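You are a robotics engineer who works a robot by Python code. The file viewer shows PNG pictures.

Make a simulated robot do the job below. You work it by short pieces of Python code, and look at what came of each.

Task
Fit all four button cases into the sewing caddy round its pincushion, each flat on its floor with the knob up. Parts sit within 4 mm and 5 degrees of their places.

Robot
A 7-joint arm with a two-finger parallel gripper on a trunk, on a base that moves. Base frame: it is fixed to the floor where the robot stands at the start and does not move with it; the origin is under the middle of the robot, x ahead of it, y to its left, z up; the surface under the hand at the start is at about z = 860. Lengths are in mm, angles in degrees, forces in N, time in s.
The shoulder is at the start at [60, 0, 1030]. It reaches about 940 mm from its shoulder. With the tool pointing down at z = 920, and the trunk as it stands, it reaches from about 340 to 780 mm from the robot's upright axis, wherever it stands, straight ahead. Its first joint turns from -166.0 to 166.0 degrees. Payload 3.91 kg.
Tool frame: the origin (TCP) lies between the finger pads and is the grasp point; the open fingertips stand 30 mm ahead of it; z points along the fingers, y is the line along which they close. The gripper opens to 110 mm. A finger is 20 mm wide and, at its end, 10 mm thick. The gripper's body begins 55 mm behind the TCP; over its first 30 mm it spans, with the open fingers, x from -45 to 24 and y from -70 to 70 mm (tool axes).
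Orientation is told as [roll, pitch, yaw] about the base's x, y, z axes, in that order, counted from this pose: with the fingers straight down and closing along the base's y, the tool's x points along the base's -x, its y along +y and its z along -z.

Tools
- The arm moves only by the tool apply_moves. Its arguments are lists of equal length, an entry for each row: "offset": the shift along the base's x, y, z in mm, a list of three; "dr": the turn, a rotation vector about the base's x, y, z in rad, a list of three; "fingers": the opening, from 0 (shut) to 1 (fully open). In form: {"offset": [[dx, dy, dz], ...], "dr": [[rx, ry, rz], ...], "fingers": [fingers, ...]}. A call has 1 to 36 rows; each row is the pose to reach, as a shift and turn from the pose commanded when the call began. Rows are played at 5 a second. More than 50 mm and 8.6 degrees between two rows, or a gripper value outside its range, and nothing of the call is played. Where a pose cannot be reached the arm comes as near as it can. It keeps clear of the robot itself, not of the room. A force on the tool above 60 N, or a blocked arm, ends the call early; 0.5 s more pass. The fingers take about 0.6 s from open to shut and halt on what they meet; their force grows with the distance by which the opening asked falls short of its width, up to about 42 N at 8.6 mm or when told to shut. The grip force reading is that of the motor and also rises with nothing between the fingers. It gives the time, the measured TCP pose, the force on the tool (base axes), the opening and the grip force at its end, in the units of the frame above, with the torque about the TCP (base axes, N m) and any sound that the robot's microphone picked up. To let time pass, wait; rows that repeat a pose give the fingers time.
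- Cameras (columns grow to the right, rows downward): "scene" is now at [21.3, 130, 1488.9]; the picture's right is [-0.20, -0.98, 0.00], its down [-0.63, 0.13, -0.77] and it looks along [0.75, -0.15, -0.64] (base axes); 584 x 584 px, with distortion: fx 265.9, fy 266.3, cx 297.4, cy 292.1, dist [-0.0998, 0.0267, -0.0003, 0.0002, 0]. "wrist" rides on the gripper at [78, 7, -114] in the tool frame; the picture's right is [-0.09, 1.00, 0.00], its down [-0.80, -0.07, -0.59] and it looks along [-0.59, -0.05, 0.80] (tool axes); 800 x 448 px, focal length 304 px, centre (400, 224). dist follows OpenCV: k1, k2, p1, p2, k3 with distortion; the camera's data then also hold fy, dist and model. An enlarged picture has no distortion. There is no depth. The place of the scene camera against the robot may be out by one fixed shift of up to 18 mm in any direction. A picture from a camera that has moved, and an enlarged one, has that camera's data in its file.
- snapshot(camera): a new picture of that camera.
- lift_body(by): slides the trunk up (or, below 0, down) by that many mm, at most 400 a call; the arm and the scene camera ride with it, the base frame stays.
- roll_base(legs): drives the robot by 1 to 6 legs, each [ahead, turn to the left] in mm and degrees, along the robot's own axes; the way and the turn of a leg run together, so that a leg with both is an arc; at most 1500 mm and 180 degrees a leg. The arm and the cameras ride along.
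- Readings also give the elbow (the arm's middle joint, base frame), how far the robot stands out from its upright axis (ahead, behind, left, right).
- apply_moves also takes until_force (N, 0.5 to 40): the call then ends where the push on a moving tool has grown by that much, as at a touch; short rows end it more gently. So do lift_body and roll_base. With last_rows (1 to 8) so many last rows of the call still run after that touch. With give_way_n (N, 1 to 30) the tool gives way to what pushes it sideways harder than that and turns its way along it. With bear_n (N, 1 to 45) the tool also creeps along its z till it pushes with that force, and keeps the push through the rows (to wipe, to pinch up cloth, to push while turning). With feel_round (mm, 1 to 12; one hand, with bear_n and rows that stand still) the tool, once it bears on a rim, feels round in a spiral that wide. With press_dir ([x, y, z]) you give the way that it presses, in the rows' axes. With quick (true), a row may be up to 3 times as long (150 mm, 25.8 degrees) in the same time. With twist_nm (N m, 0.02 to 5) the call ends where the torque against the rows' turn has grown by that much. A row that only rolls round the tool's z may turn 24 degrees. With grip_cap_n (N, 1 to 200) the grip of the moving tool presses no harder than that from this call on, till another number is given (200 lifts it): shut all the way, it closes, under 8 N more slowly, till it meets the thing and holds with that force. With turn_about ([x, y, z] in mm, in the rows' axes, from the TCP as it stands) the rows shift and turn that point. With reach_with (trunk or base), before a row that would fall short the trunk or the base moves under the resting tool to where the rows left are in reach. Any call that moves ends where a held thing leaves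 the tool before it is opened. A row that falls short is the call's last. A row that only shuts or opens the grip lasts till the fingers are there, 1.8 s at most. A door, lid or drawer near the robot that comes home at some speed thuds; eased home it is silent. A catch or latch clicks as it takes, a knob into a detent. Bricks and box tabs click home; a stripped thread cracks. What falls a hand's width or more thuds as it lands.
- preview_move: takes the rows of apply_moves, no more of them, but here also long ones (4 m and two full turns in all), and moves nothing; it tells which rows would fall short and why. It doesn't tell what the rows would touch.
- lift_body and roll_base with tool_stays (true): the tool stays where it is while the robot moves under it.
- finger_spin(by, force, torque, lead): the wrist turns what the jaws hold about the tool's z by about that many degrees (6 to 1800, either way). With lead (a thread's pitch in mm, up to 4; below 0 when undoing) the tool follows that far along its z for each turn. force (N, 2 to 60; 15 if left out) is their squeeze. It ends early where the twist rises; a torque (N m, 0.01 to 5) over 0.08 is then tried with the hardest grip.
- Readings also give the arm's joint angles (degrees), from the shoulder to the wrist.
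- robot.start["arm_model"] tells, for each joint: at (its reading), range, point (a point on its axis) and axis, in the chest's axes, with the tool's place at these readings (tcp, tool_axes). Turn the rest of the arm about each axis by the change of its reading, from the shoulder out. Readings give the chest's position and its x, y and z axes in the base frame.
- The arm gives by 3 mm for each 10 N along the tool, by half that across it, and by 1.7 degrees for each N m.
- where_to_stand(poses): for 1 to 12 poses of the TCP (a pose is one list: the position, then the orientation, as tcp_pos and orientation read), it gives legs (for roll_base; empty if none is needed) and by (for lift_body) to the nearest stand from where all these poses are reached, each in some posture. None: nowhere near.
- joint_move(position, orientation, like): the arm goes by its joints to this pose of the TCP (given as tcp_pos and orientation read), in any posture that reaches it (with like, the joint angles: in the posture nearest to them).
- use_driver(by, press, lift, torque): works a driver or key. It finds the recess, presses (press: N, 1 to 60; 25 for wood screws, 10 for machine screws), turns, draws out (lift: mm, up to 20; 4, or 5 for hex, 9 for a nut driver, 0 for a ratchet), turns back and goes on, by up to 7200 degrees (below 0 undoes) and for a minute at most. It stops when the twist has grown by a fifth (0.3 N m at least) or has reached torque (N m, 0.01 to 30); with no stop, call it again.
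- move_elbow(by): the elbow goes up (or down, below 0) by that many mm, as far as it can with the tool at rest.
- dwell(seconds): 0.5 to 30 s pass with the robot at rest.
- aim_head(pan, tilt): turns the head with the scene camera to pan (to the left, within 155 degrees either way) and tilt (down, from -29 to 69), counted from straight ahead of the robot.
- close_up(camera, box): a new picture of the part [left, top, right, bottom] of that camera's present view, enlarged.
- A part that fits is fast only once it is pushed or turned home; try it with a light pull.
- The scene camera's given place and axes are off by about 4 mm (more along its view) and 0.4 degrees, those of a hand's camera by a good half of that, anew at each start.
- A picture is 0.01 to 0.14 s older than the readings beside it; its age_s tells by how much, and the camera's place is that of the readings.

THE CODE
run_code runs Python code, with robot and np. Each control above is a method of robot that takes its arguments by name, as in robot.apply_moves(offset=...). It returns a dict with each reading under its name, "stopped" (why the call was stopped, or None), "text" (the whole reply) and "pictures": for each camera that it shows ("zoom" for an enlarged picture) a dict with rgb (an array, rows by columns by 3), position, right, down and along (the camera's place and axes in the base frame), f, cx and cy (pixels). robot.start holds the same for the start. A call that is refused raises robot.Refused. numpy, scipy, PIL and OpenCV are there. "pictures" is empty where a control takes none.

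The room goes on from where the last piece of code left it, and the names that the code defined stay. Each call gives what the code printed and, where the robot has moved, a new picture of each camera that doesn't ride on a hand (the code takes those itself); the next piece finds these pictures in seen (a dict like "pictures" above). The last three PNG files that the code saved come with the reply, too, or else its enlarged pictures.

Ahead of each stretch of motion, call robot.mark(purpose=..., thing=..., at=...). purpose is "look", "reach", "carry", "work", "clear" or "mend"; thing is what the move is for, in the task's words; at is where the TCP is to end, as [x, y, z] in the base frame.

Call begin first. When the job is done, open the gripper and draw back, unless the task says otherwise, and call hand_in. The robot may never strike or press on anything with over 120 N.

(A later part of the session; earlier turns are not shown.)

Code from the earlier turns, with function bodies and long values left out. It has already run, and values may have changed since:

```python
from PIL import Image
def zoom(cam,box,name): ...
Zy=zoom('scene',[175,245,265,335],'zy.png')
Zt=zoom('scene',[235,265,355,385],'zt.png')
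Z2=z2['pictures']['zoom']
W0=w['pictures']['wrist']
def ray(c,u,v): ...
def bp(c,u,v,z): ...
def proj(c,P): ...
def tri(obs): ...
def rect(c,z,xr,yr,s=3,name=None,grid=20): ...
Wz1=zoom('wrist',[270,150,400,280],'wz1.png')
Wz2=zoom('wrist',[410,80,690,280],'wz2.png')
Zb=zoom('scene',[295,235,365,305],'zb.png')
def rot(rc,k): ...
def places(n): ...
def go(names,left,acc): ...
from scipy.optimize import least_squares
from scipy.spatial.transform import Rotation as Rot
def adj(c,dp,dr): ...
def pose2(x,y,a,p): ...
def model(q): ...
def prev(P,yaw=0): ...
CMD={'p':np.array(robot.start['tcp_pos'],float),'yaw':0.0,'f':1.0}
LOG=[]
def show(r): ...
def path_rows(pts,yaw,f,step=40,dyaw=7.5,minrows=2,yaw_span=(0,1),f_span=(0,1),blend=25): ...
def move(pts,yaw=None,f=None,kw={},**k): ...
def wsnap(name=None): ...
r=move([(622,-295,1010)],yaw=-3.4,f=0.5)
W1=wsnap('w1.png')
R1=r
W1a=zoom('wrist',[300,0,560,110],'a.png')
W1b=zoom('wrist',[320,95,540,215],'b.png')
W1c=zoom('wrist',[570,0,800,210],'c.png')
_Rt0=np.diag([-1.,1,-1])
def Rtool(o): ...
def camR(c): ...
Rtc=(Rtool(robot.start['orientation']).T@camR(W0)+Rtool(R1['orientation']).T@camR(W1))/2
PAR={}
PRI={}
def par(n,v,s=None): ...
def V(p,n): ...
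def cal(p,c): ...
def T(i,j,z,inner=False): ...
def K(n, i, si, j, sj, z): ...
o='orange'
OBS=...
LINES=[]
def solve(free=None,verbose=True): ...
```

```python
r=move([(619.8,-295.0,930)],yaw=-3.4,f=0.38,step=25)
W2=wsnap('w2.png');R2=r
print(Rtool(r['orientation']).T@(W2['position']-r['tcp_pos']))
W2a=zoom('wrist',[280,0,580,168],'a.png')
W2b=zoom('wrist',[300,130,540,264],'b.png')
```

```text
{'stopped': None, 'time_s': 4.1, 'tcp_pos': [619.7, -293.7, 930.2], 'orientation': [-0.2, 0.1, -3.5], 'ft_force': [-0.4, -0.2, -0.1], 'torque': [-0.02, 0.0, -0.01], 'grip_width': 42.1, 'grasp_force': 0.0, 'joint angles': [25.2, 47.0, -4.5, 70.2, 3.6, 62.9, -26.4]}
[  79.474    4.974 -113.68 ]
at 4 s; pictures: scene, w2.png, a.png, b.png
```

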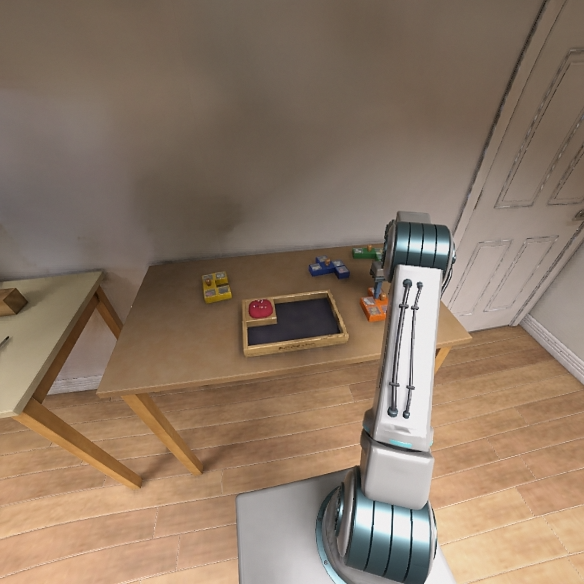

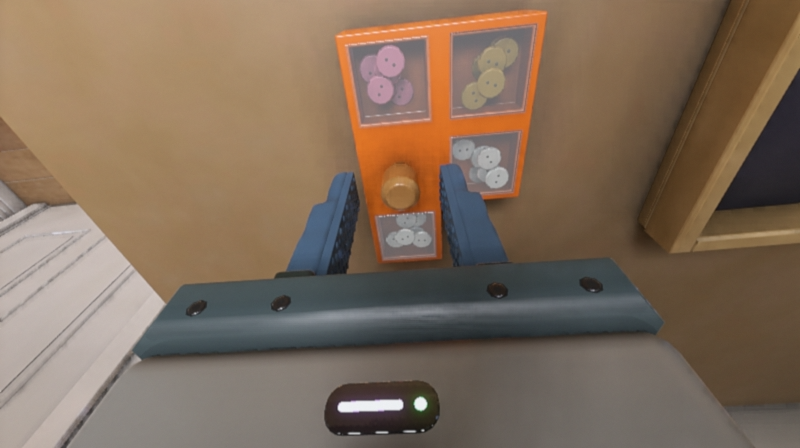

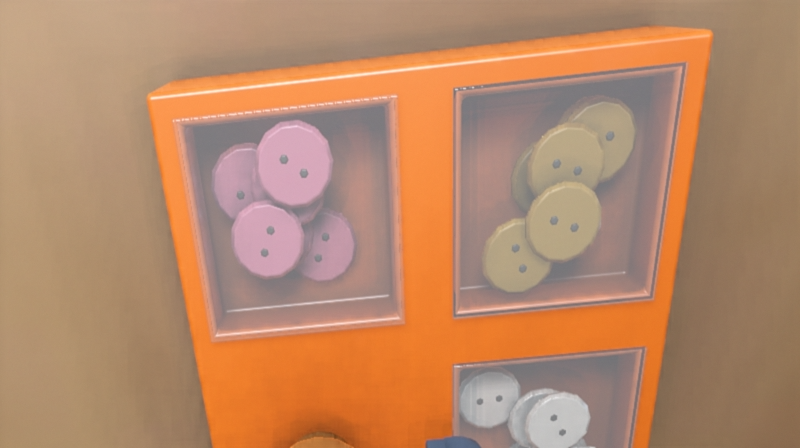

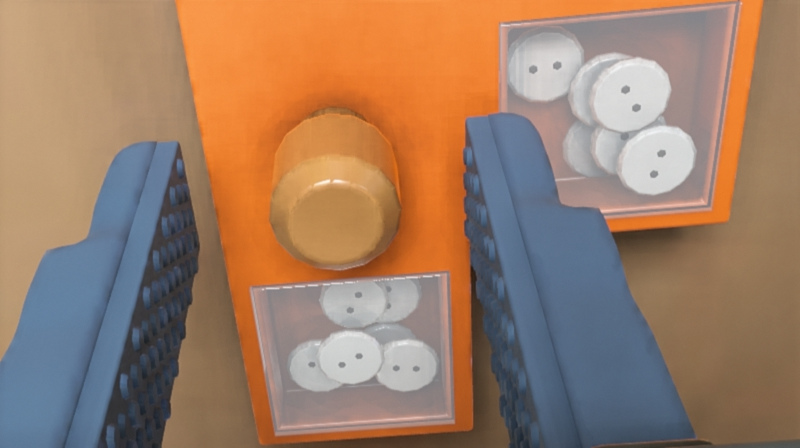

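```python
VIEWS={}
def vkey(c): return tuple(np.round(c['position'],1))+tuple(np.round(c['along'],3))
def addview(name,c,sp=0.7,sr=0.06):
    VIEWS[vkey(c)]=name
    for k in 'xyz': par(name+'p'+k,0,sp);par(name+'r'+k,0,np.radians(sr))
def cal(p,c):
    if c['position'][2]>1380: o_=adj(c,V(p,'sp'),V(p,'sr'))
    else:
        Rc=camR(c);o_=adj(c,Rc@V(p,'wp'),Rc@V(p,'wr'))
    n=VIEWS.get(vkey(c))
    if n: o_=adj(o_,V(p,n+'p'),V(p,n+'r'))
    return o_
addview('v0',W0);addview('v1',W1);addview('v2',W2)
OBS+=[(W2a,K(o,-1,-1,0,-1,'top'),(147,97),1.5),(W2a,K(o,-1,-1,1,1,'top'),(713,32),1.5),
 (W2b,K(o,0,1,1,1,'top'),(730,222),1.2),(W2b,K(o,1,1,0,-1,'top'),(259,445),1.2),(W2b,K(o,1,1,0,1,'top'),(473,430),1.2),(W2b,K(o,0,0,0,0,'knob'),(335,220),1.5)]
solve()
print(W2['position'],R2['tcp_pos'])
for uv in [(178,141),(200,248),(466,119),(464,228)]:
    print(uv,bp(cal(PAR,W2b),*uv,900))
```

```text
spx=3.493±3.4, srx=0.0002719±0.003, wpx=0.4133±2, wrx=0.002375±0.0023, spy=-8.334±3.9, sry=0.0006527±0.0036, wpy=-0.2137±2, wry=-0.001535±0.0022, spz=-6.042±3.6, srz=-0.004287±0.0035, wpz=-0.1137±2, wrz=-0.0005185±0.0029, zt=864±2.3, tx=596.1±2.4, ty=20.64±2.4, ta=-1.882±0.2, A=207.8±0.92, B=299.7±1.3, H=35.35±0.88, wall=11.06±0.3, fl=10.03±1.4, orange_x=618.5±2.3, orange_y=-294.6±2.1, orange_a=-3.129±0.18, c=45.72±0.25, g=0.7436±0.14, h=25.88±0.72, kh=25.28±0.48, v0px=-0.227±0.66, v0rx=-0.0002934±0.001, v0py=-0.1296±0.63, v0ry=-8.531e-05±0.00098, v0pz=0.3209±0.67, v0rz=0.0008038±0.0011, v1px=-0.6332±0.66, v1rx=0.000179±0.001, v1py=0.09526±0.5, v1ry=0.0005928±0.0011, v1pz=-0.9102±0.63, v1rz=-0.0007183±0.0011, v2px=1.064±0.71, v2rx=2.28e-05±0.001, v2py=0.06958±0.51, v2ry=-0.0003143±0.001, v2pz=0.4041±0.63, v2rz=-9.852e-05±0.00096
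[-0.1 -0.3 -0.4 -0.7 -0.1  1.5  0.4 -0.1 -0.4 -0.1  0.3 -0.1 -1.3 -0.6  0.  -1.   0.7  1.   0.5  0.2  1.2 -0.2  0.5  0.3  0.  -0.4 -0.8  0.4  0.1
  0.1 -1.  -0.3 -0.3  1.1  0.1 -0.3 -0.4 -0.2  0.4 -0.   2.5  0.9 -0.  -0.2 -1.1 -0.7  0.1  0.5 -1.1  0.5 -0.6 -0.2  0.6 -0.1 -1.   0.1 -1.  -0.7
 -0.  -0.3  0.5  0.9  1.2 -0.2  0.   0.2 -0.1  0.2  0.2 -0.3  0.2 -0.4  1.1 -0.  -0.5  0.9 -0.3  1.4  1.  -0.4  0.1 -0.7 -0.7 -0.1 -0.4 -0.8  0.1
 -0.7  0.  -0.2 -1.6  0.7  1.4 -0.1 -0.   0.2  0.2  0.4]
[ 540.9 -283.5 1044. ] [619.7, -293.7, 930.2]
(178, 141) [ 609.457 -318.208  900.   ]
(200, 248) [ 629.422 -319.298  900.   ]
(466, 119) [ 612.424 -273.184  900.   ]
(464, 228) [ 632.088 -274.95   900.   ]
at 4 s; pictures: none, as the robot has not moved
```

```python
d=np.array([-1.5,1.2,-4.0])
r=robot.apply_moves(offset=[list(d*.6),list(d),list(d),list(d)],dr=[[0,0,0]]*4,fingers=[0.33,0.27,0,0]);show(r)
CMD['p']=CMD['p']+d;CMD['f']=0.0
W3=wsnap('w3.png');R3=r
W3a=zoom('wrist',[280,0,580,168],'a.png')
W3b=zoom('wrist',[300,140,540,274],'b.png')
```

```text
{'stopped': None, 'time_s': 5.4, 'tcp_pos': [618.5, -293.8, 927.4], 'orientation': [-0.2, 0.1, -3.5], 'ft_force': [-0.1, 0.7, 0.4], 'torque': [0.0, -0.01, -0.02], 'grip_width': 18.8, 'grasp_force': 42.3, 'joint angles': [25.1, 47.0, -4.5, 70.8, 3.6, 62.3, -26.4]}
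at 5 s; pictures: scene, w3.png, a.png, b.png
```

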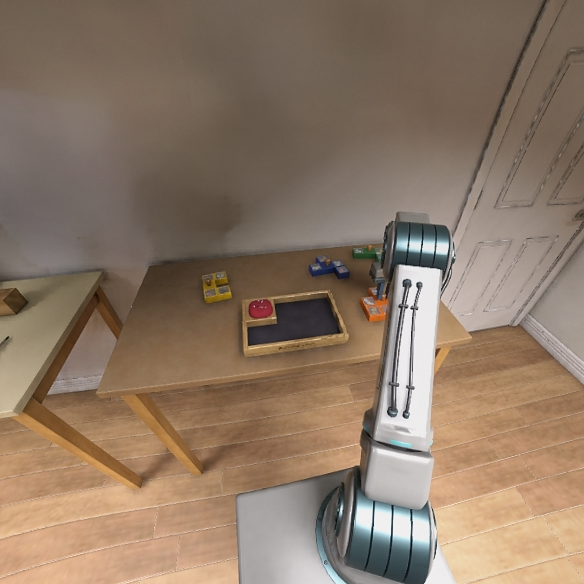

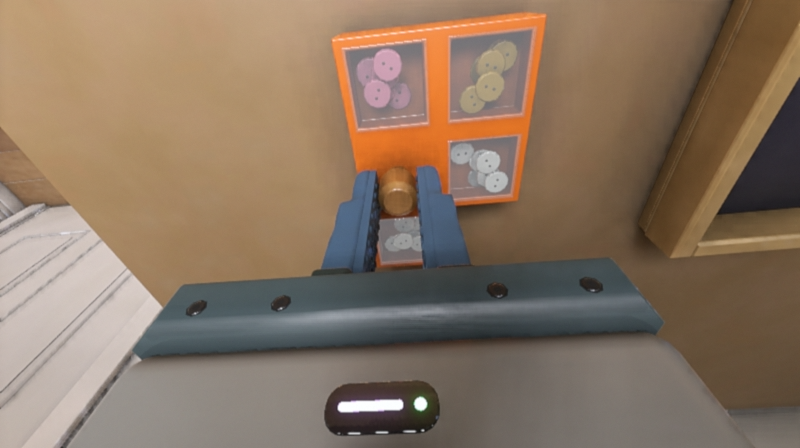

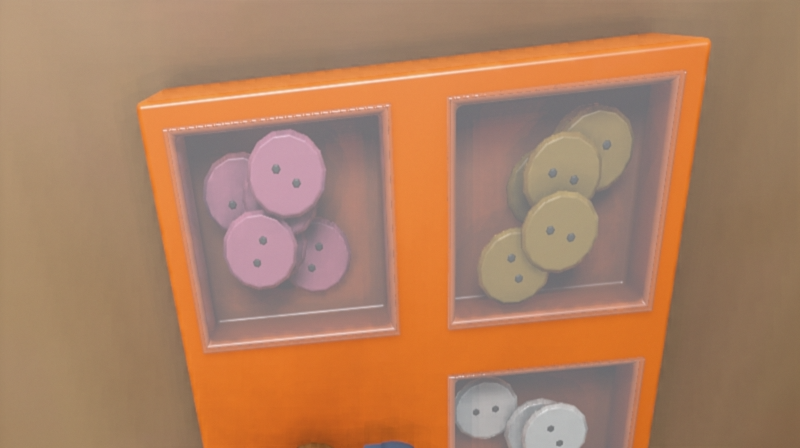

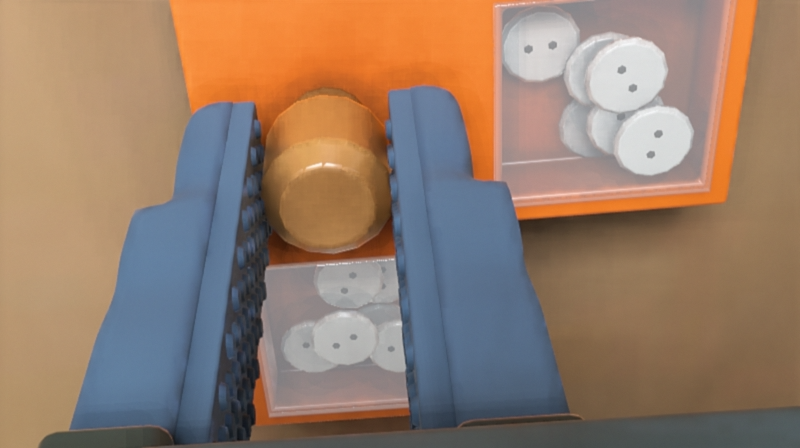

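```python
def cell(r_,c_,p=None):
    p=p or PAR
    return pose2(p['tx'],p['ty'],p['ta'],[(1.5-r_)*46,(2.5-c_)*46,0])[0][:2]
t=cell(3,1);print(t)
robot.mark(purpose='carry',thing='orange button case',at=[t[0],t[1],936])
p0=CMD['p']
r=move([(p0[0],p0[1],1005),(t[0]+3,t[1]-10,1005),(t[0],t[1],974)],yaw=-92.15,yaw_span=(0.1,0.85),blend=45)
W4=wsnap('w4.png');R4=r
W4a=zoom('wrist',[270,0,600,185],'a.png')
S4=zoom('scene',[225,280,325,380],'s.png')
```

```text
[529.406  91.867]
{'stopped': None, 'time_s': 10.0, 'tcp_pos': [529.7, 92.6, 975.6], 'orientation': [0.0, -0.2, -91.9], 'ft_force': [0.2, -0.5, -1.5], 'torque': [-0.01, 0.04, 0.0], 'grip_width': 18.8, 'grasp_force': 42.2, 'joint angles': [-25.7, 23.3, -18.0, 105.7, 8.8, 52.3, 95.6]}
at 10 s; pictures: scene, w4.png, a.png, s.png
```

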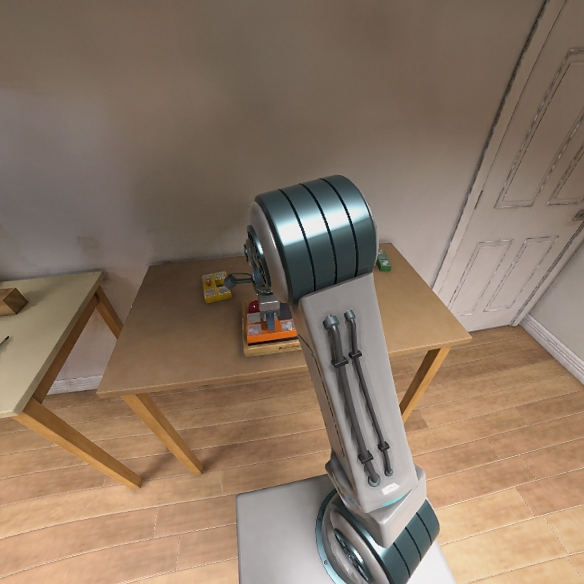

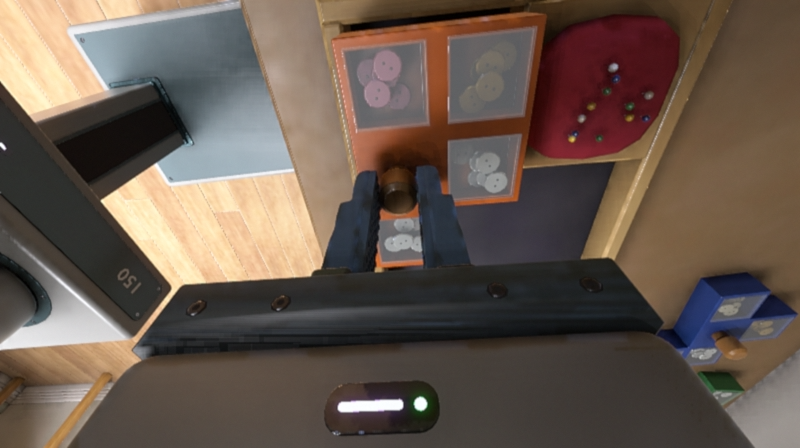

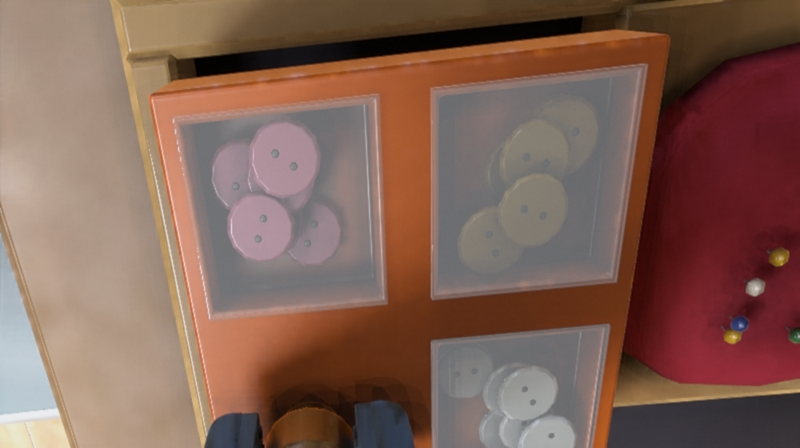

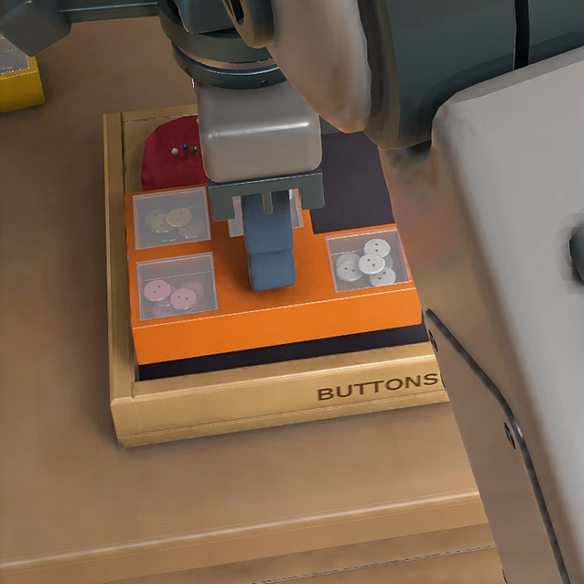

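```python
W4b=zoom('wrist',[300,0,460,90],'a.png')
W4c=zoom('wrist',[470,0,760,162],'b.png')
W4d=zoom('wrist',[440,130,700,276],'c.png')
print(Rtool(R4['orientation']).T@(W4['position']-R4['tcp_pos']),Rtool(R3['orientation']).T@(W3['position']-R3['tcp_pos']))
```

```text
[  78.254    6.196 -113.174] [  78.396    7.048 -112.289]
at 10 s; pictures: a.png, b.png, c.png
```

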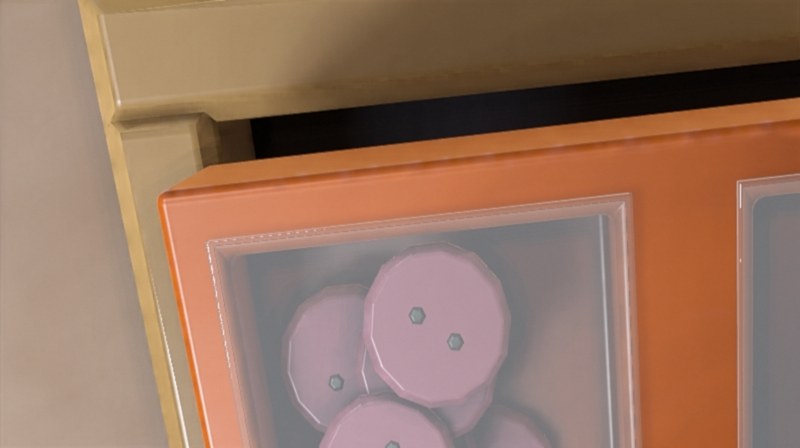

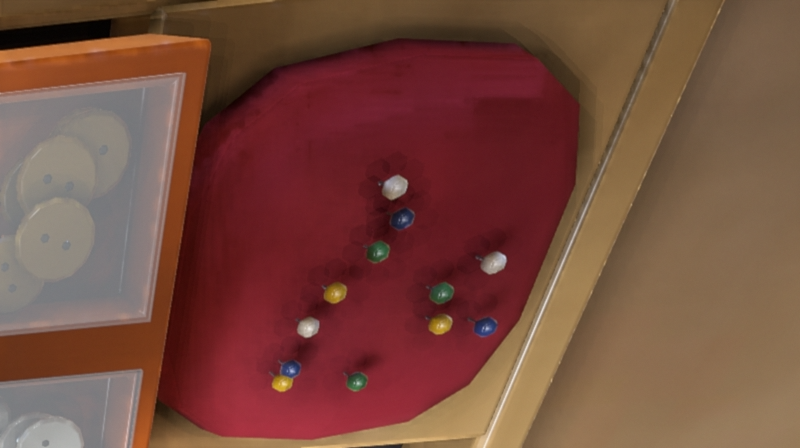

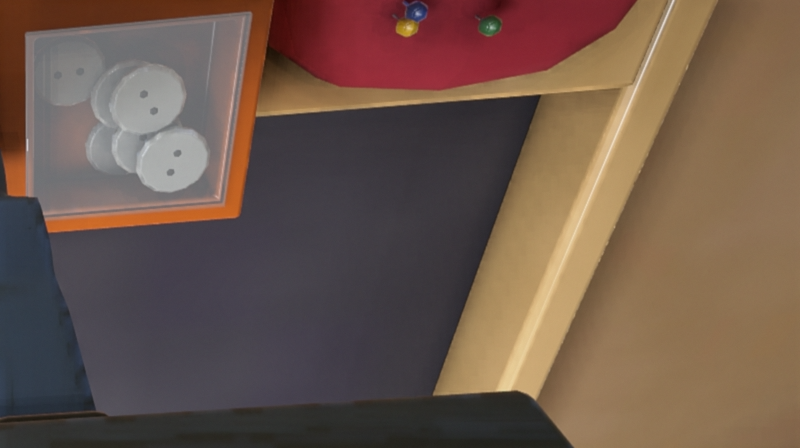

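```python
def solve(free=None,verbose=True,only=None):
    names=free or list(PAR)
    def res(x):
        p=dict(PAR);p.update(zip(names,x));r=[];cache={}
        def C(c):
            if id(c) not in cache: cache[id(c)]=cal(p,c)
            return cache[id(c)]
        for c,f,uv,sg in OBS: r+=list((proj(C(c),f(p))-uv)/sg)
        for c,f,g_,uvs,sg in LINES:
            cc=C(c);n=np.cross(f(p)-cc['position'],g_(p)-cc['position']);n=camR(cc).T@n
            for u,v in uvs:
                r.append((n[0]*(u-cc['cx'])+n[1]*(v-cc['cy'])+n[2]*cc['f'])/np.hypot(n[0],n[1])/sg)
        r+=[(p[n]-m)/sg for n,(m,sg) in PRI.items()]
        return np.array(r)
    s=least_squares(res,[PAR[n] for n in names],x_scale='jac',loss='soft_l1',f_scale=1.5,max_nfev=40)
    sd=np.sqrt(np.diag(np.linalg.pinv(s.jac.T@s.jac)))
    PAR.update(zip(names,s.x))
    if verbose:
        print(', '.join(f'{n}={v:.4g}±{e:.2g}' for n,v,e in zip(names,s.x,sd) if not (n[0]=='v' and n[1].isdigit())))
        nl=sum(len(l[3]) for l in LINES)
        print(np.round(s.fun[:2*len(OBS)],1)[-40:]);print(np.round(s.fun[2*len(OBS):2*len(OBS)+nl],1))
    return s
def held(n,x,y,zb,a):
    par(n+'_x',x);par(n+'_y',y);par(n+'_z',zb);par(n+'_a',a);par(n+'_rx',0,0.4);par(n+'_ry',0,0.4)
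def KH(n,i,si,j,sj,z):
    def f(p):
        e=p['c']/2-p['g'];zz={'top':p['h'],'bot':0,'knob':p['h']+p['kh']}[z]
        R=Rot.from_euler('zxy',[p[n+'_a'],p[n+'_rx'],p[n+'_ry']],degrees=True).as_matrix()
        return np.array([p[n+'_x'],p[n+'_y'],p[n+'_z']])+R@[i*p['c']+si*e,j*p['c']+sj*e,zz]
    return f
par('cx_',0.5,2);par('cy_',47,2);par('cz_',34,3)
def CU(i,j,z):   # pincushion block: i 0 near face / 1 far wall ; j 0 right face / 1 left wall
    def f(p):
        return pose2(p['tx'],p['ty'],p['ta'],[p['A']/2-p['wall'] if i else p['cx_'],p['B']/2-p['wall'] if j else p['cy_'],p['zt']+(p['cz_'] if z=='top' else p['fl'])])[0]
    return f
addview('v4',W4);held('o4',529.4,91.9,912,-91.9);h_='o4'
OBS+=[(Zt,CU(0,0,'top'),(204,255),1.5),(Zt,CU(0,0,'fl'),(204.5,282),1.2),(Zt,CU(0,1,'fl'),(63,299),1.2),(Zt,CU(1,0,'top'),(189,162),1.5),
 (W4b,KH(h_,-1,-1,0,-1,'top'),(157,196),2.5),(W4b,KH(h_,-1,-1,0,-1,'bot'),(208,166),3),
 (W4c,KH(h_,-1,-1,1,1,'top'),(212,41),1.5),(W4c,KH(h_,-1,-1,1,1,'bot'),(150,34),3),(W4d,KH(h_,0,1,1,1,'top'),(240,218),1.5),
 (W4d,CU(1,0,'top'),(622,88),3),
 (S4,KH(h_,-1,-1,0,-1,'top'),(131,328),1.2),(S4,KH(h_,-1,-1,0,-1,'bot'),(136,364),1.2),(S4,KH(h_,1,1,0,-1,'top'),(417,288),1.5),(S4,KH(h_,1,1,0,-1,'bot'),(421,323),1.5),(S4,KH(h_,-1,-1,1,1,'top'),(125,192),1.2),
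 (S4,T(-1,1,'top'),(110,402),1.5),(S4,T(1,1,'top'),(103,114),1.5),(S4,T(-1,1,'top',1),(133,381),1.5)]
LINES+=[(W4b,T(-1,1,'top',1),T(1,1,'top',1),[(260,118),(790,61)],3),
 (W4b,T(-1,1,'fl',1),T(-1,-1,'fl',1),[(252,122),(256,156)],2),
 (W4b,T(-1,1,'top'),T(-1,-1,'top'),[(81,5),(166,440)],3),
 (W4c,CU(0,0,'fl'),CU(0,1,'fl'),[(110,22),(110,35)],1.5),
 (W4c,T(1,1,'top'),T(1,-1,'top'),[(722,3),(524,445)],2),
 (W4d,T(1,1,'top'),T(1,-1,'top'),[(716,3),(540,396)],2),
 (W4d,T(1,1,'fl',1),T(1,-1,'fl',1),[(539,97),(434,394)],1.5),
 (W4d,CU(0,0,'top'),CU(1,0,'top'),[(258,116),(538,96)],1.5)]
solve();
def in_tray(P,p=None):
    p=p or PAR
    d=np.array(P[:2])-[p['tx'],p['ty']];a=np.radians(p['ta'])
    return np.array([np.cos(a)*d[0]+np.sin(a)*d[1],-np.sin(a)*d[0]+np.cos(a)*d[1]])
print('inner half',PAR['A']/2-PAR['wall'],PAR['B']/2-PAR['wall'])
for c_ in [(-1,-1,0,-1),(-1,-1,1,1),(0,1,1,1),(1,1,0,-1),(0,0,0,0)]:
    P=KH(h_,*c_,'bot')(PAR);print(c_,in_tray(P),P[2])
```

```text
spx=4.701±2.8, srx=0.000832±0.0023, wpx=1.419±1, wrx=0.002808±0.0019, spy=-7.212±2.8, sry=0.002568±0.003, wpy=0.2369±1.4, wry=-0.0012±0.002, spz=-4.453±3.1, srz=-0.004287±0.0031, wpz=0.259±1.7, wrz=-0.0006752±0.0026, zt=863.3±2.2, tx=596.9±0.77, ty=22.02±0.79, ta=-1.906±0.17, A=208±0.78, B=300.4±1, H=35.72±0.7, wall=11.41±0.23, fl=10.5±0.87, orange_x=619.2±1, orange_y=-293.6±0.94, orange_a=-3.112±0.17, c=45.76±0.21, g=0.7274±0.14, h=26.23±0.53, kh=25.33±0.46, cx_=0.8658±0.32, cy_=46.53±0.47, cz_=34.88±0.91, o4_x=529.4±0.94, o4_y=92.12±1, o4_z=910.7±2.2, o4_a=-91.56±0.2, o4_rx=-0.1176±0.24, o4_ry=-0.2149±0.33
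[ 0.   0.2  0.3  0.4 -0.4  0.5  0.7 -0.1 -0.2  0.9 -0.4  0.2  0.2 -0.4 -0.5  0.8 -0.2 -0.1  1.2  0.4 -0.4 -0.4  0.3 -0.  -0.4 -0.5  1.2 -0.4  1.1
 -0.3 -1.4  0.5 -0.6  0.1 -0.   0.3  0.3 -0.1  0.4 -0.6]
[-0.1  0.  -1.  -0.4  0.4  1.7 -0.6  0.3  0.  -0.4  0.5  0.1  0.2 -0.5 -0.8  0.8]
inner half 92.5829281071408 138.78702902728514
(-1, -1, 0, -1) [-92.378 135.589] 910.520146461937
(-1, -1, 1, 1) [ -2.312 136.139] 910.8628891713322
(0, 1, 1, 1) [-1.763 46.073] 911.0385364575991
(1, 1, 0, -1) [-91.549  -0.237] 910.7850358807319
(0, 0, 0, 0) [-69.811  67.811] 910.7368928907848
at 10 s; pictures: none, as the robot has not moved
```

```python
def lower(dxy,dyaw,dz,force=6,first=5,step=5):
    zs=[-first*.5,-first]+list(np.linspace(-first,-dz,int(np.ceil((dz-first)/step))+1)[1:])
    off=[[dxy[0]*(0.7 if i==0 else 1),dxy[1]*(0.7 if i==0 else 1),float(z)] for i,z in enumerate(zs)]
    dr=[[0,0,float(np.radians(dyaw)*(0.7 if i==0 else 1))] for i in range(len(zs))]
    r=robot.apply_moves(offset=off,dr=dr,fingers=[0]*len(zs),until_force=force)
    if r['stopped']: CMD.update(p=np.array(r['tcp_pos'],float),yaw=CMD['yaw']+dyaw)
    else: CMD.update(p=CMD['p']+off[-1],yaw=CMD['yaw']+dyaw)
    show(r);return r
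r=lower((0.85,1.55),-0.35,40)
print(r['text'])
W5=wsnap('w5.png');R5=r
W5a=zoom('wrist',[270,0,600,185],'a.png')
S5=zoom('scene',[225,280,325,380],'s.png')
```

```text
{'stopped': "stopped in row 9: the force on the tool changed by as much as was asked; the commanded pose now lies on the row's line, as far along as the tool got", 'time_s': 12.6, 'tcp_pos': [530.2, 93.7, 939.3], 'orientation': [-0.2, -0.1, -92.5], 'ft_force': [-0.3, -0.2, 1.6], 'torque': [-0.11, -0.03, 0.03], 'grip_width': 18.8, 'grasp_force': 42.6, 'joint angles': [-25.0, 26.6, -17.3, 107.5, 10.3, 47.5, 94.9]}
time_s: 12.6
tcp_pos: [530.2, 93.7, 939.3]
orientation: [-0.2, -0.1, -92.5]
ft_force: [-0.3, -0.2, 1.6]
torque: [-0.11, -0.03, 0.03]
grip_width: 18.8
grasp_force: 42.6
joint angles: [-25.0, 26.6, -17.3, 107.5, 10.3, 47.5, 94.9]
elbow: [246.5, 77.2, 1353.1]
joints allow a turn about the tool's z of: [120.0, -330.0]
trunk travel left (down, up): [-475.0, 135.0]
robot x, y, heading: [0.4, 0.8, 0.0]
stands out: [588.0, 250.0, 258.0, 258.0]
chest position: [0.4, -0.2, 1028.6]
chest axes: [[1.0, 0.0, -0.0001], [0.0, 1.0, -0.0001], [0.0001, 0.0001, 1.0]]
head pan, tilt: [-11.6, 39.9]
stopped in row 9: the force on the tool changed by as much as was asked; the commanded pose now lies on the row's line, as far along as the tool got
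at 13 s; pictures: scene, w5.png, a.png, s.png
```

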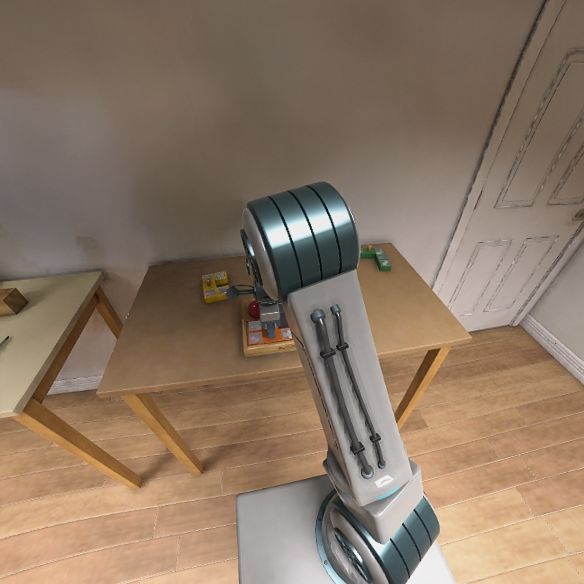

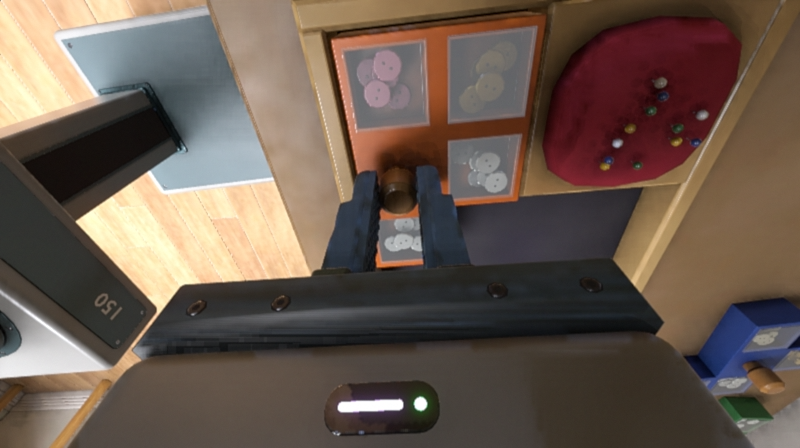

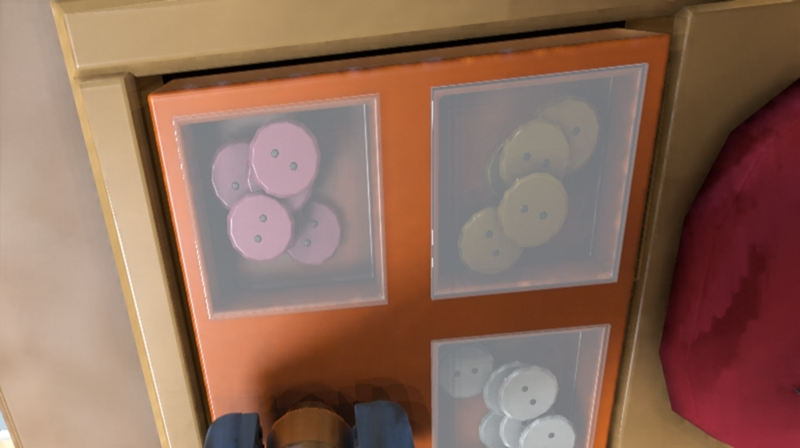

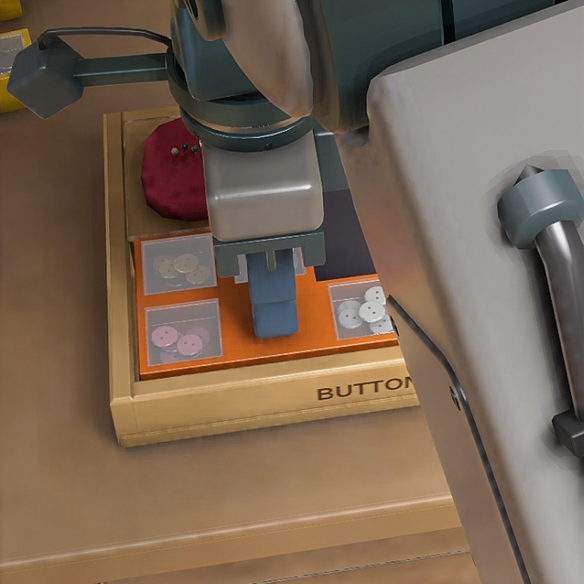

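```python
S=robot.start['pictures']['scene']
def f_(x):
    return np.r_[proj(cal(PAR,S),[x[0],x[1],x[2]])-(237,494),proj(W4,[x[0],-x[1],x[2]])-(133,336),proj(W5,[x[0],-x[1],x[2]])-(112,370),proj(W4,[x[0],-x[1],x[3]])-(172,292),proj(W5,[x[0],-x[1],x[3]])-(157,312)]
s=least_squares(f_,[220,250,620,560]);print(s.x,s.fun)
print('base plate',bp(W4,68,27,100),bp(W4,168,185,100),bp(W4,68,27,200),bp(W4,168,185,200))
Sc=cal(PAR,S)
print('table edge',bp(Sc,97,392,863),bp(Sc,470,337,863))
print('legs',bp(Sc,197,474,0),bp(Sc,402,420,0))
Zgg=zoom('scene',[335,220,415,300],'zg.png')
Ze=zoom('scene',[380,290,520,430],'ze.png')
Zl=zoom('scene',[80,350,260,530],'zl.png')
```

```text
[137.874 158.345 856.742 769.901] [30.627 12.861  1.982  9.728  7.064  1.435  1.48   3.265  5.288  2.089]
base plate [-368.641  220.71   100.   ] [-379.129 -272.58   100.   ] [-276.872  215.681  200.   ] [-286.299 -227.706  200.   ]
table edge [458.256 570.153 863.   ] [ 423.576 -512.785  863.   ]
legs [489.938 532.726   0.   ] [ 532.964 -587.038    0.   ]
at 13 s; pictures: zg.png, ze.png, zl.png
```

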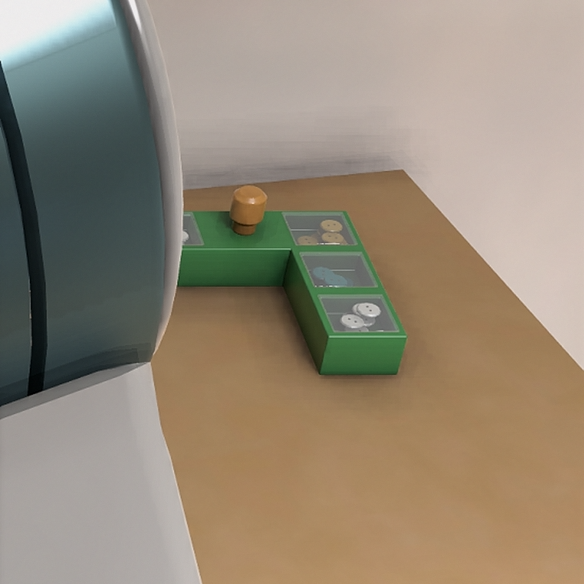

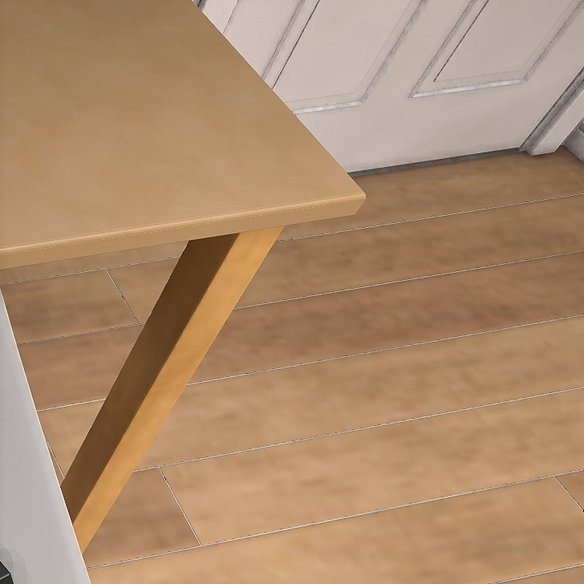

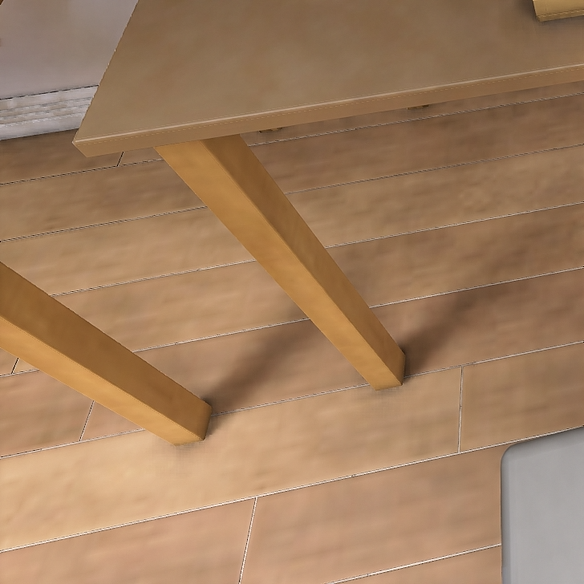

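```python
D5=zoom('wrist',[0,110,300,448],'d.png')
for z in (800,830,860,870,890):
    print(z,'scene L',bp(Sc,237,494,z),'scene edge',bp(Sc,330,474,z),'W5 corner',bp(W5,112,370,z),'W5 edge',bp(W5,0,255,z),'W4',bp(W4,133,336,z),bp(W4,0,165,z))
D6=zoom('scene',[220,420,480,584],'e.png')
def P3(n,P): return P
g_pts=[(348,211),(406,336),(328,337),(289,249)]
print([bp(cal(PAR,Zgg),*uv,889.5) for uv in g_pts], bp(cal(PAR,Zgg),249,191,914.8))
print('blue',bp(cal(PAR,Zb),267,207,914.8),'yellow',bp(cal(PAR,Zy),219,223,914.8))
```

```text
800 scene L [184.022 223.741 800.   ] scene edge [181.631  14.995 800.   ] W5 corner [  13.45  -247.688  800.   ] W5 edge [ 62.338  -0.651 800.   ] W4 [  54.42  -212.606  800.   ] [112.246  84.815 800.   ]
830 scene L [177.095 219.316 830.   ] scene edge [174.81   19.719 830.   ] W5 corner [  75.814 -198.152  830.   ] W5 edge [118.909  19.616 830.   ] W4 [ 104.758 -172.716  830.   ] [156.57   93.777 830.   ]
860 scene L [170.169 214.891 860.   ] scene edge [167.989  24.444 860.   ] W5 corner [ 138.178 -148.615  860.   ] W5 edge [175.481  39.883 860.   ] W4 [ 155.095 -132.826  860.   ] [200.895 102.739 860.   ]
870 scene L [167.86  213.416 870.   ] scene edge [165.715  26.019 870.   ] W5 corner [ 158.966 -132.103  870.   ] W5 edge [194.338  46.638 870.   ] W4 [ 171.874 -119.53   870.   ] [215.67  105.726 870.   ]
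890 scene L [163.243 210.466 890.   ] scene edge [161.167  29.169 890.   ] W5 corner [200.541 -99.079 890.   ] W5 edge [232.052  60.149 890.   ] W4 [205.433 -92.937 890.   ] [245.22  111.701 890.   ]
[array([ 932.322, -452.862,  889.5  ]), array([ 799.864, -423.547,  889.5  ]), array([ 807.933, -380.334,  889.5  ]), array([ 898.781, -398.519,  889.5  ])] [ 927.498 -380.787  914.8  ]
blue [ 856.988 -170.475  914.8  ] yellow [824.194 282.28  914.8  ]
at 13 s; pictures: d.png, e.png
```

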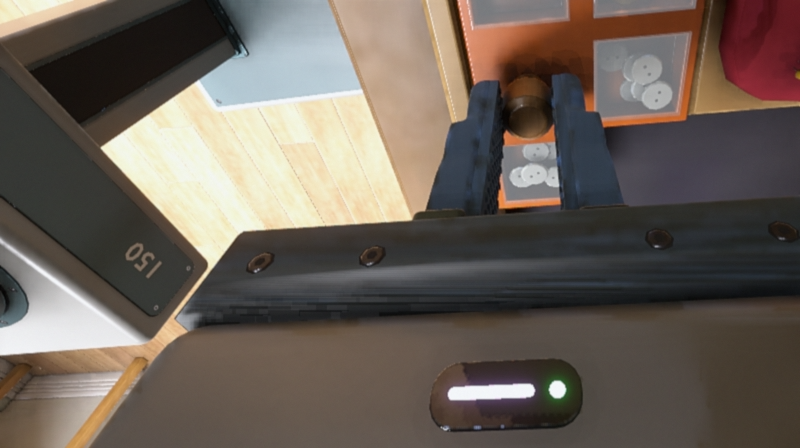

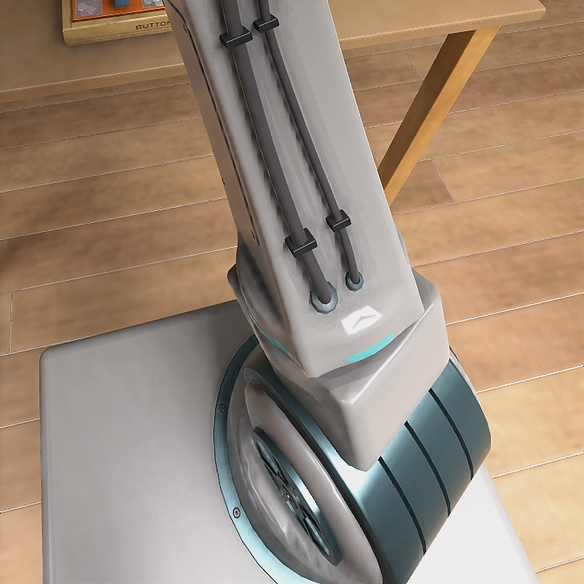

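```python
robot.mark(purpose='clear',thing='orange button case',at=[560,-60,1040])
r=robot.apply_moves(offset=[[0,0,0]],dr=[[0,0,0]],fingers=[0.38]);CMD['f']=0.38;show(r)
p0=CMD['p']
r=move([(p0[0],p0[1],1010),(560,-60,1040)],yaw=-20,f=0.42,yaw_span=(0.2,1),blend=40)
W6=wsnap('w6.png');R6=r
S6=zoom('scene',[235,265,355,385],'s.png')
```

```text
{'stopped': None, 'time_s': 13.2, 'tcp_pos': [530.2, 93.8, 939.1], 'orientation': [-0.2, -0.1, -92.5], 'ft_force': [0.3, 0.3, 0.3], 'torque': [-0.01, -0.02, -0.02], 'grip_width': 41.7, 'grasp_force': 0.0, 'joint angles': [-25.0, 26.7, -17.3, 107.5, 10.3, 47.5, 94.9]}
{'stopped': None, 'time_s': 17.0, 'tcp_pos': [559.3, -59.2, 1038.8], 'orientation': [0.1, 0.0, -19.7], 'ft_force': [-0.4, 0.5, -0.4], 'torque': [0.01, 0.02, 0.0], 'grip_width': 46.2, 'grasp_force': 0.1, 'joint angles': [-0.2, 21.7, -9.0, 95.6, 3.8, 62.9, 9.9]}
at 17 s; pictures: scene, w6.png, s.png
```

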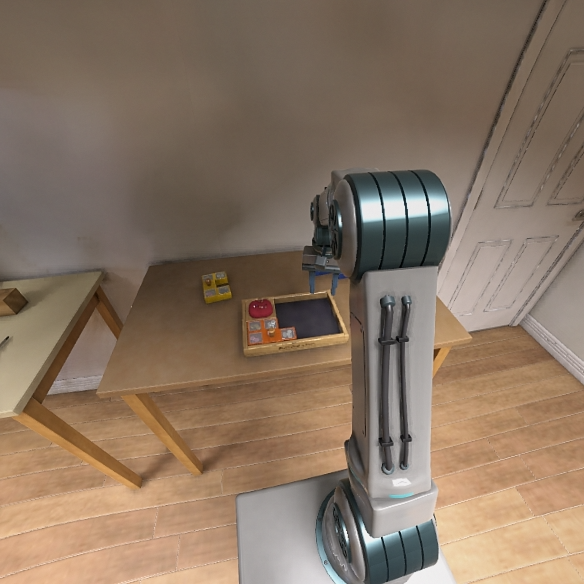

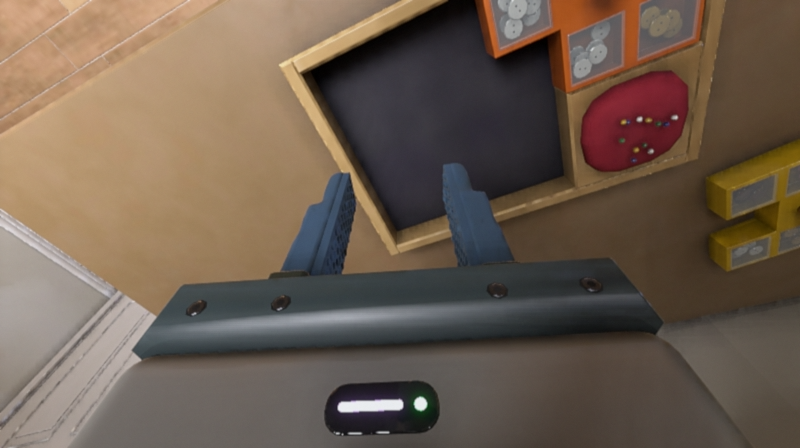

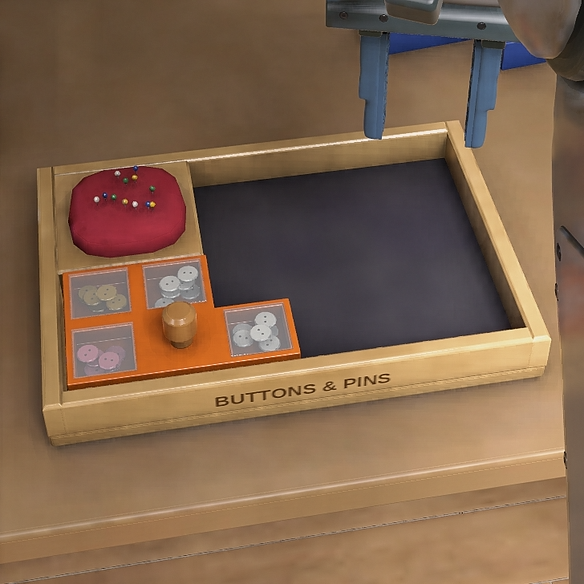

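```python
W6a=zoom('wrist',[260,0,480,123],'a.png')
W6b=zoom('wrist',[470,0,750,157],'b.png')
W6c=zoom('wrist',[370,100,720,296],'c.png')
```

```text
at 17 s; pictures: a.png, b.png, c.png
```

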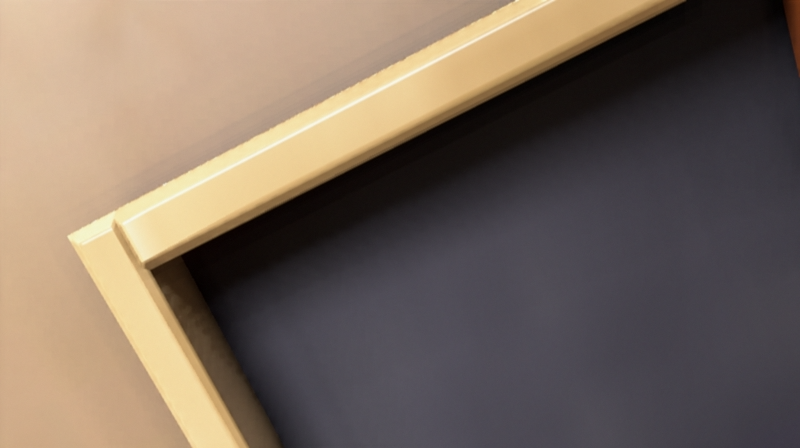

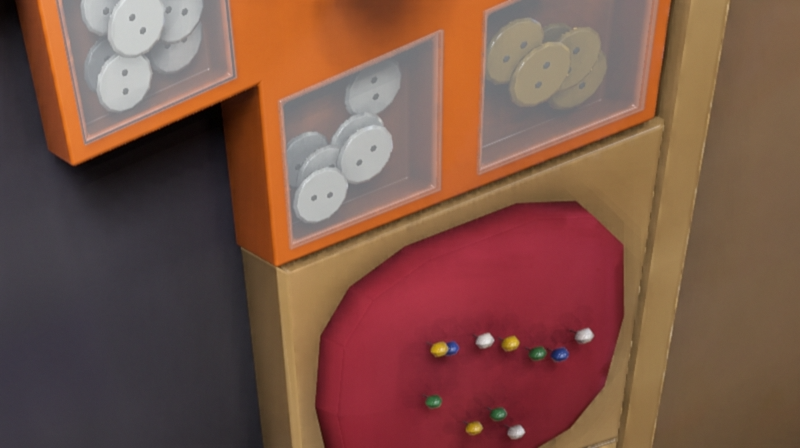

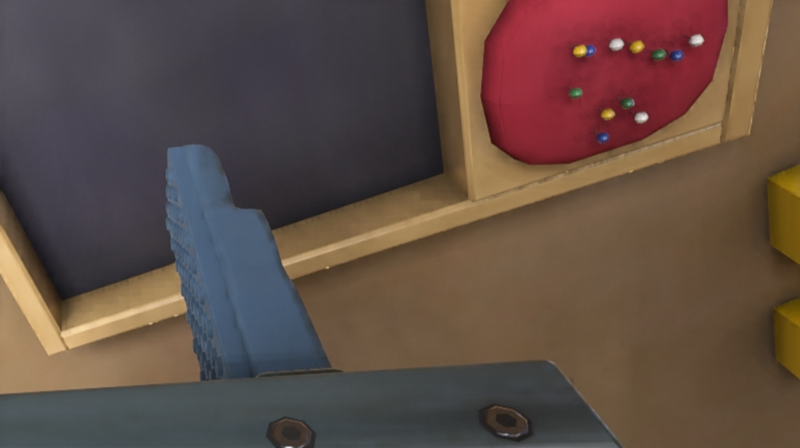

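```python
addview('v6',W6);held('o6',530.2,93.7,874,-92);h_='o6'
def onfloor(n):
    del PAR[n+'_z']
OBS+=[(W6a,T(-1,-1,'top'),(69,238),2),(W6a,T(-1,-1,'top',1),(151,268),2),(W6c,T(1,-1,'top'),(49,355),1.5),(W6c,T(1,-1,'fl',1),(61,299),1.2),(W6c,T(1,1,'top'),(750,135),1.5),(W6c,CU(1,0,'fl'),(443,174),1.2),
 (W6b,CU(0,0,'fl'),(242,249),2),(W6b,CU(0,0,'top'),(278,268),2),
 (W6b,KH(h_,1,1,0,1,'top'),(72,165),1.5),(W6b,KH(h_,1,1,0,1,'bot'),(49,150),2),(W6b,KH(h_,0,1,0,1,'top'),(259,85),1.5),(W6b,KH(h_,0,1,1,1,'top'),(276,265),1.5),(W6b,KH(h_,0,1,1,1,'bot'),(237,243),2),(W6b,KH(h_,-1,-1,1,1,'top'),(656,117),1.5),
 (S6,KH(h_,1,1,0,1,'top'),(289,299),1),(S6,KH(h_,1,1,0,-1,'top'),(300.5,353),1),(S6,KH(h_,0,1,1,1,'top'),(206,255),1),(S6,KH(h_,-1,-1,0,-1,'top'),(67,384),1),(S6,KH(h_,-1,-1,1,1,'top'),(63,273),1),(S6,KH(h_,0,0,0,0,'knob'),(178.5,312),1.5)]
LINES+=[(W6a,T(-1,-1,'top',1),T(-1,1,'top',1),[(684,2)],2),(W6a,T(-1,-1,'fl',1),T(1,-1,'fl',1),[(181,257),(280,444)],2)]
solve()
print('inner half',PAR['A']/2-PAR['wall'],PAR['B']/2-PAR['wall'],'floor',PAR['zt']+PAR['fl'])
for c_ in [(-1,-1,0,-1),(-1,-1,1,1),(0,1,1,1),(1,1,0,-1),(1,1,0,1),(0,0,0,0)]:
    P=KH(h_,*c_,'bot')(PAR);print(c_,in_tray(P),P[2])
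PAR0=dict(PAR)
th=2*np.arctan2(105,190);Rr=95/np.sin(th);print(np.degrees(th),Rr)
robot.mark(purpose='reach',thing='green button case',at=[927,-381,927])
r=robot.roll_base(legs=[[float(Rr*th),-float(np.degrees(th))],[float(Rr*th),float(np.degrees(th))],[30,0]])
print(r['text'])
```

```text
spx=3.825±2.6, srx=0.0007908±0.0022, wpx=1.054±0.98, wrx=0.001993±0.0018, spy=-7.126±2.6, sry=0.002036±0.0027, wpy=0.2006±1.4, wry=-0.0004607±0.0018, spz=-4.487±2.9, srz=-0.003988±0.0029, wpz=0.2277±1.7, wrz=-0.001677±0.0024, zt=863.1±2.2, tx=596.5±0.74, ty=22.14±0.74, ta=-1.906±0.16, A=208.1±0.7, B=300.6±0.93, H=35.83±0.66, wall=11.47±0.19, fl=10.88±0.77, orange_x=619.3±0.96, orange_y=-293.7±0.95, orange_a=-3.039±0.16, c=45.82±0.19, g=0.7413±0.13, h=26.26±0.49, kh=25.24±0.43, cx_=0.7922±0.27, cy_=46.77±0.32, cz_=35.29±0.8, o4_x=529±0.9, o4_y=92.22±0.9, o4_z=910.7±2.2, o4_a=-91.51±0.19, o4_rx=-0.1139±0.24, o4_ry=-0.197±0.32, o6_x=529.5±0.95, o6_y=92±0.9, o6_z=875±2.3, o6_a=-91.81±0.21, o6_rx=0.2343±0.27, o6_ry=0.1137±0.3
[ 0.5 -0.1 -1.2  1.3 -0.3  0.4  0.3  1.2  0.4  0.5  0.7 -0.4 -0.5 -0.5 -0.6  0.2  0.1 -0.   0.1  0.1 -0.2 -1.5 -0.5  0.5 -0.   0.3 -0.3 -0.  -1.1
 -0.8 -0.3  0.2 -0.7 -0.1  0.6  0.5 -0.2 -0.6  0.3 -0.5]
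[-0.  -0.1 -1.  -0.4  0.4  1.6 -0.7  0.2  0.2 -0.5  0.4 -0.3  0.3 -0.6 -0.8  0.7  0.1  0.4  1.3]
inner half 92.60513940910623 138.8285810459587 floor 874.012341742593
(-1, -1, 0, -1) [-91.551 135.538] 875.3192992314912
(-1, -1, 1, 1) [ -1.402 135.688] 875.1287742334732
(0, 1, 1, 1) [-1.253 45.54 ] 874.7659199137086
(1, 1, 0, -1) [-91.326  -0.426] 874.7720339297052
(1, 1, 0, 1) [-46.993  -0.352] 874.6783381550706
(0, 0, 0, 0) [-69.272  67.593] 874.9988186932809
57.85285167050723 112.20238095238095
time_s: 23.4
tcp_pos: [776.5, -165.9, 1038.5]
orientation: [0.1, -0.1, -20.0]
ft_force: [-0.7, -0.7, 0.4]
torque: [0.01, 0.01, 0.0]
grip_width: 46.2
grasp_force: 0.0
joint angles: [-0.2, 21.6, -9.0, 95.7, 3.8, 62.9, 10.0]
elbow: [452.7, -112.0, 1370.3]
trunk travel left (down, up): [-475.0, 135.0]
robot x, y, heading: [217.4, -107.2, -0.1]
stands out: [607.0, 259.0, 258.0, 258.0]
chest position: [216.6, -105.0, 1028.5]
chest axes: [[1.0, -0.0028, 0.0001], [0.0028, 1.0, -0.0001], [-0.0001, 0.0001, 1.0]]
head pan, tilt: [-11.6, 39.9]
at 23 s; pictures: scene
```

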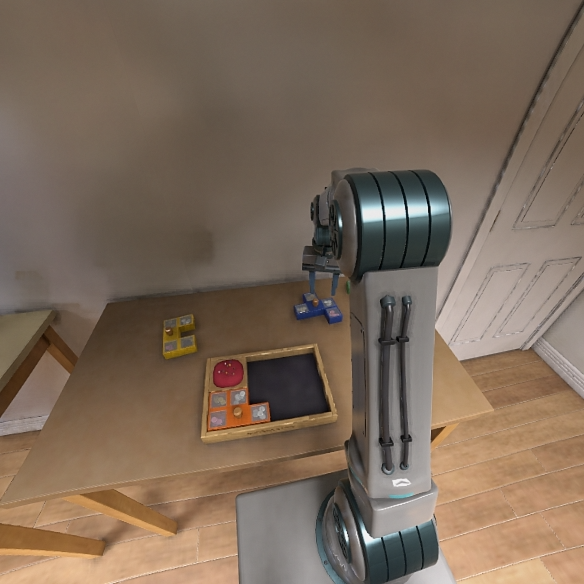

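```python
R7=r;CMD.update(p=np.array(r['tcp_pos'],float),yaw=r['orientation'][2])
W7=wsnap('w7.png')
S7=zoom('scene',[195,320,345,470],'s7.png')
S7y=zoom('scene',[135,290,230,385],'s7y.png')
print({k:v for k,v in S7.items() if k!='rgb'})
print(Rtool(R7['orientation']).T@(W7['position']-R7['tcp_pos']),Rtool(R6['orientation']).T@(W6['position']-R6['tcp_pos']))
```

```text
{'position': array([ 238.8,   25.5, 1489. ]), 'right': array([-0.204, -0.979,  0.   ]), 'down': array([-0.628,  0.131, -0.767]), 'along': array([ 0.751, -0.156, -0.642]), 'f': 969.5, 'cx': 398.8, 'cy': -101.8, 'age_s': 0.119}
[  77.618    6.994 -114.224] [  78.205    7.992 -113.786]
at 23 s; pictures: w7.png, s7.png, s7y.png
```

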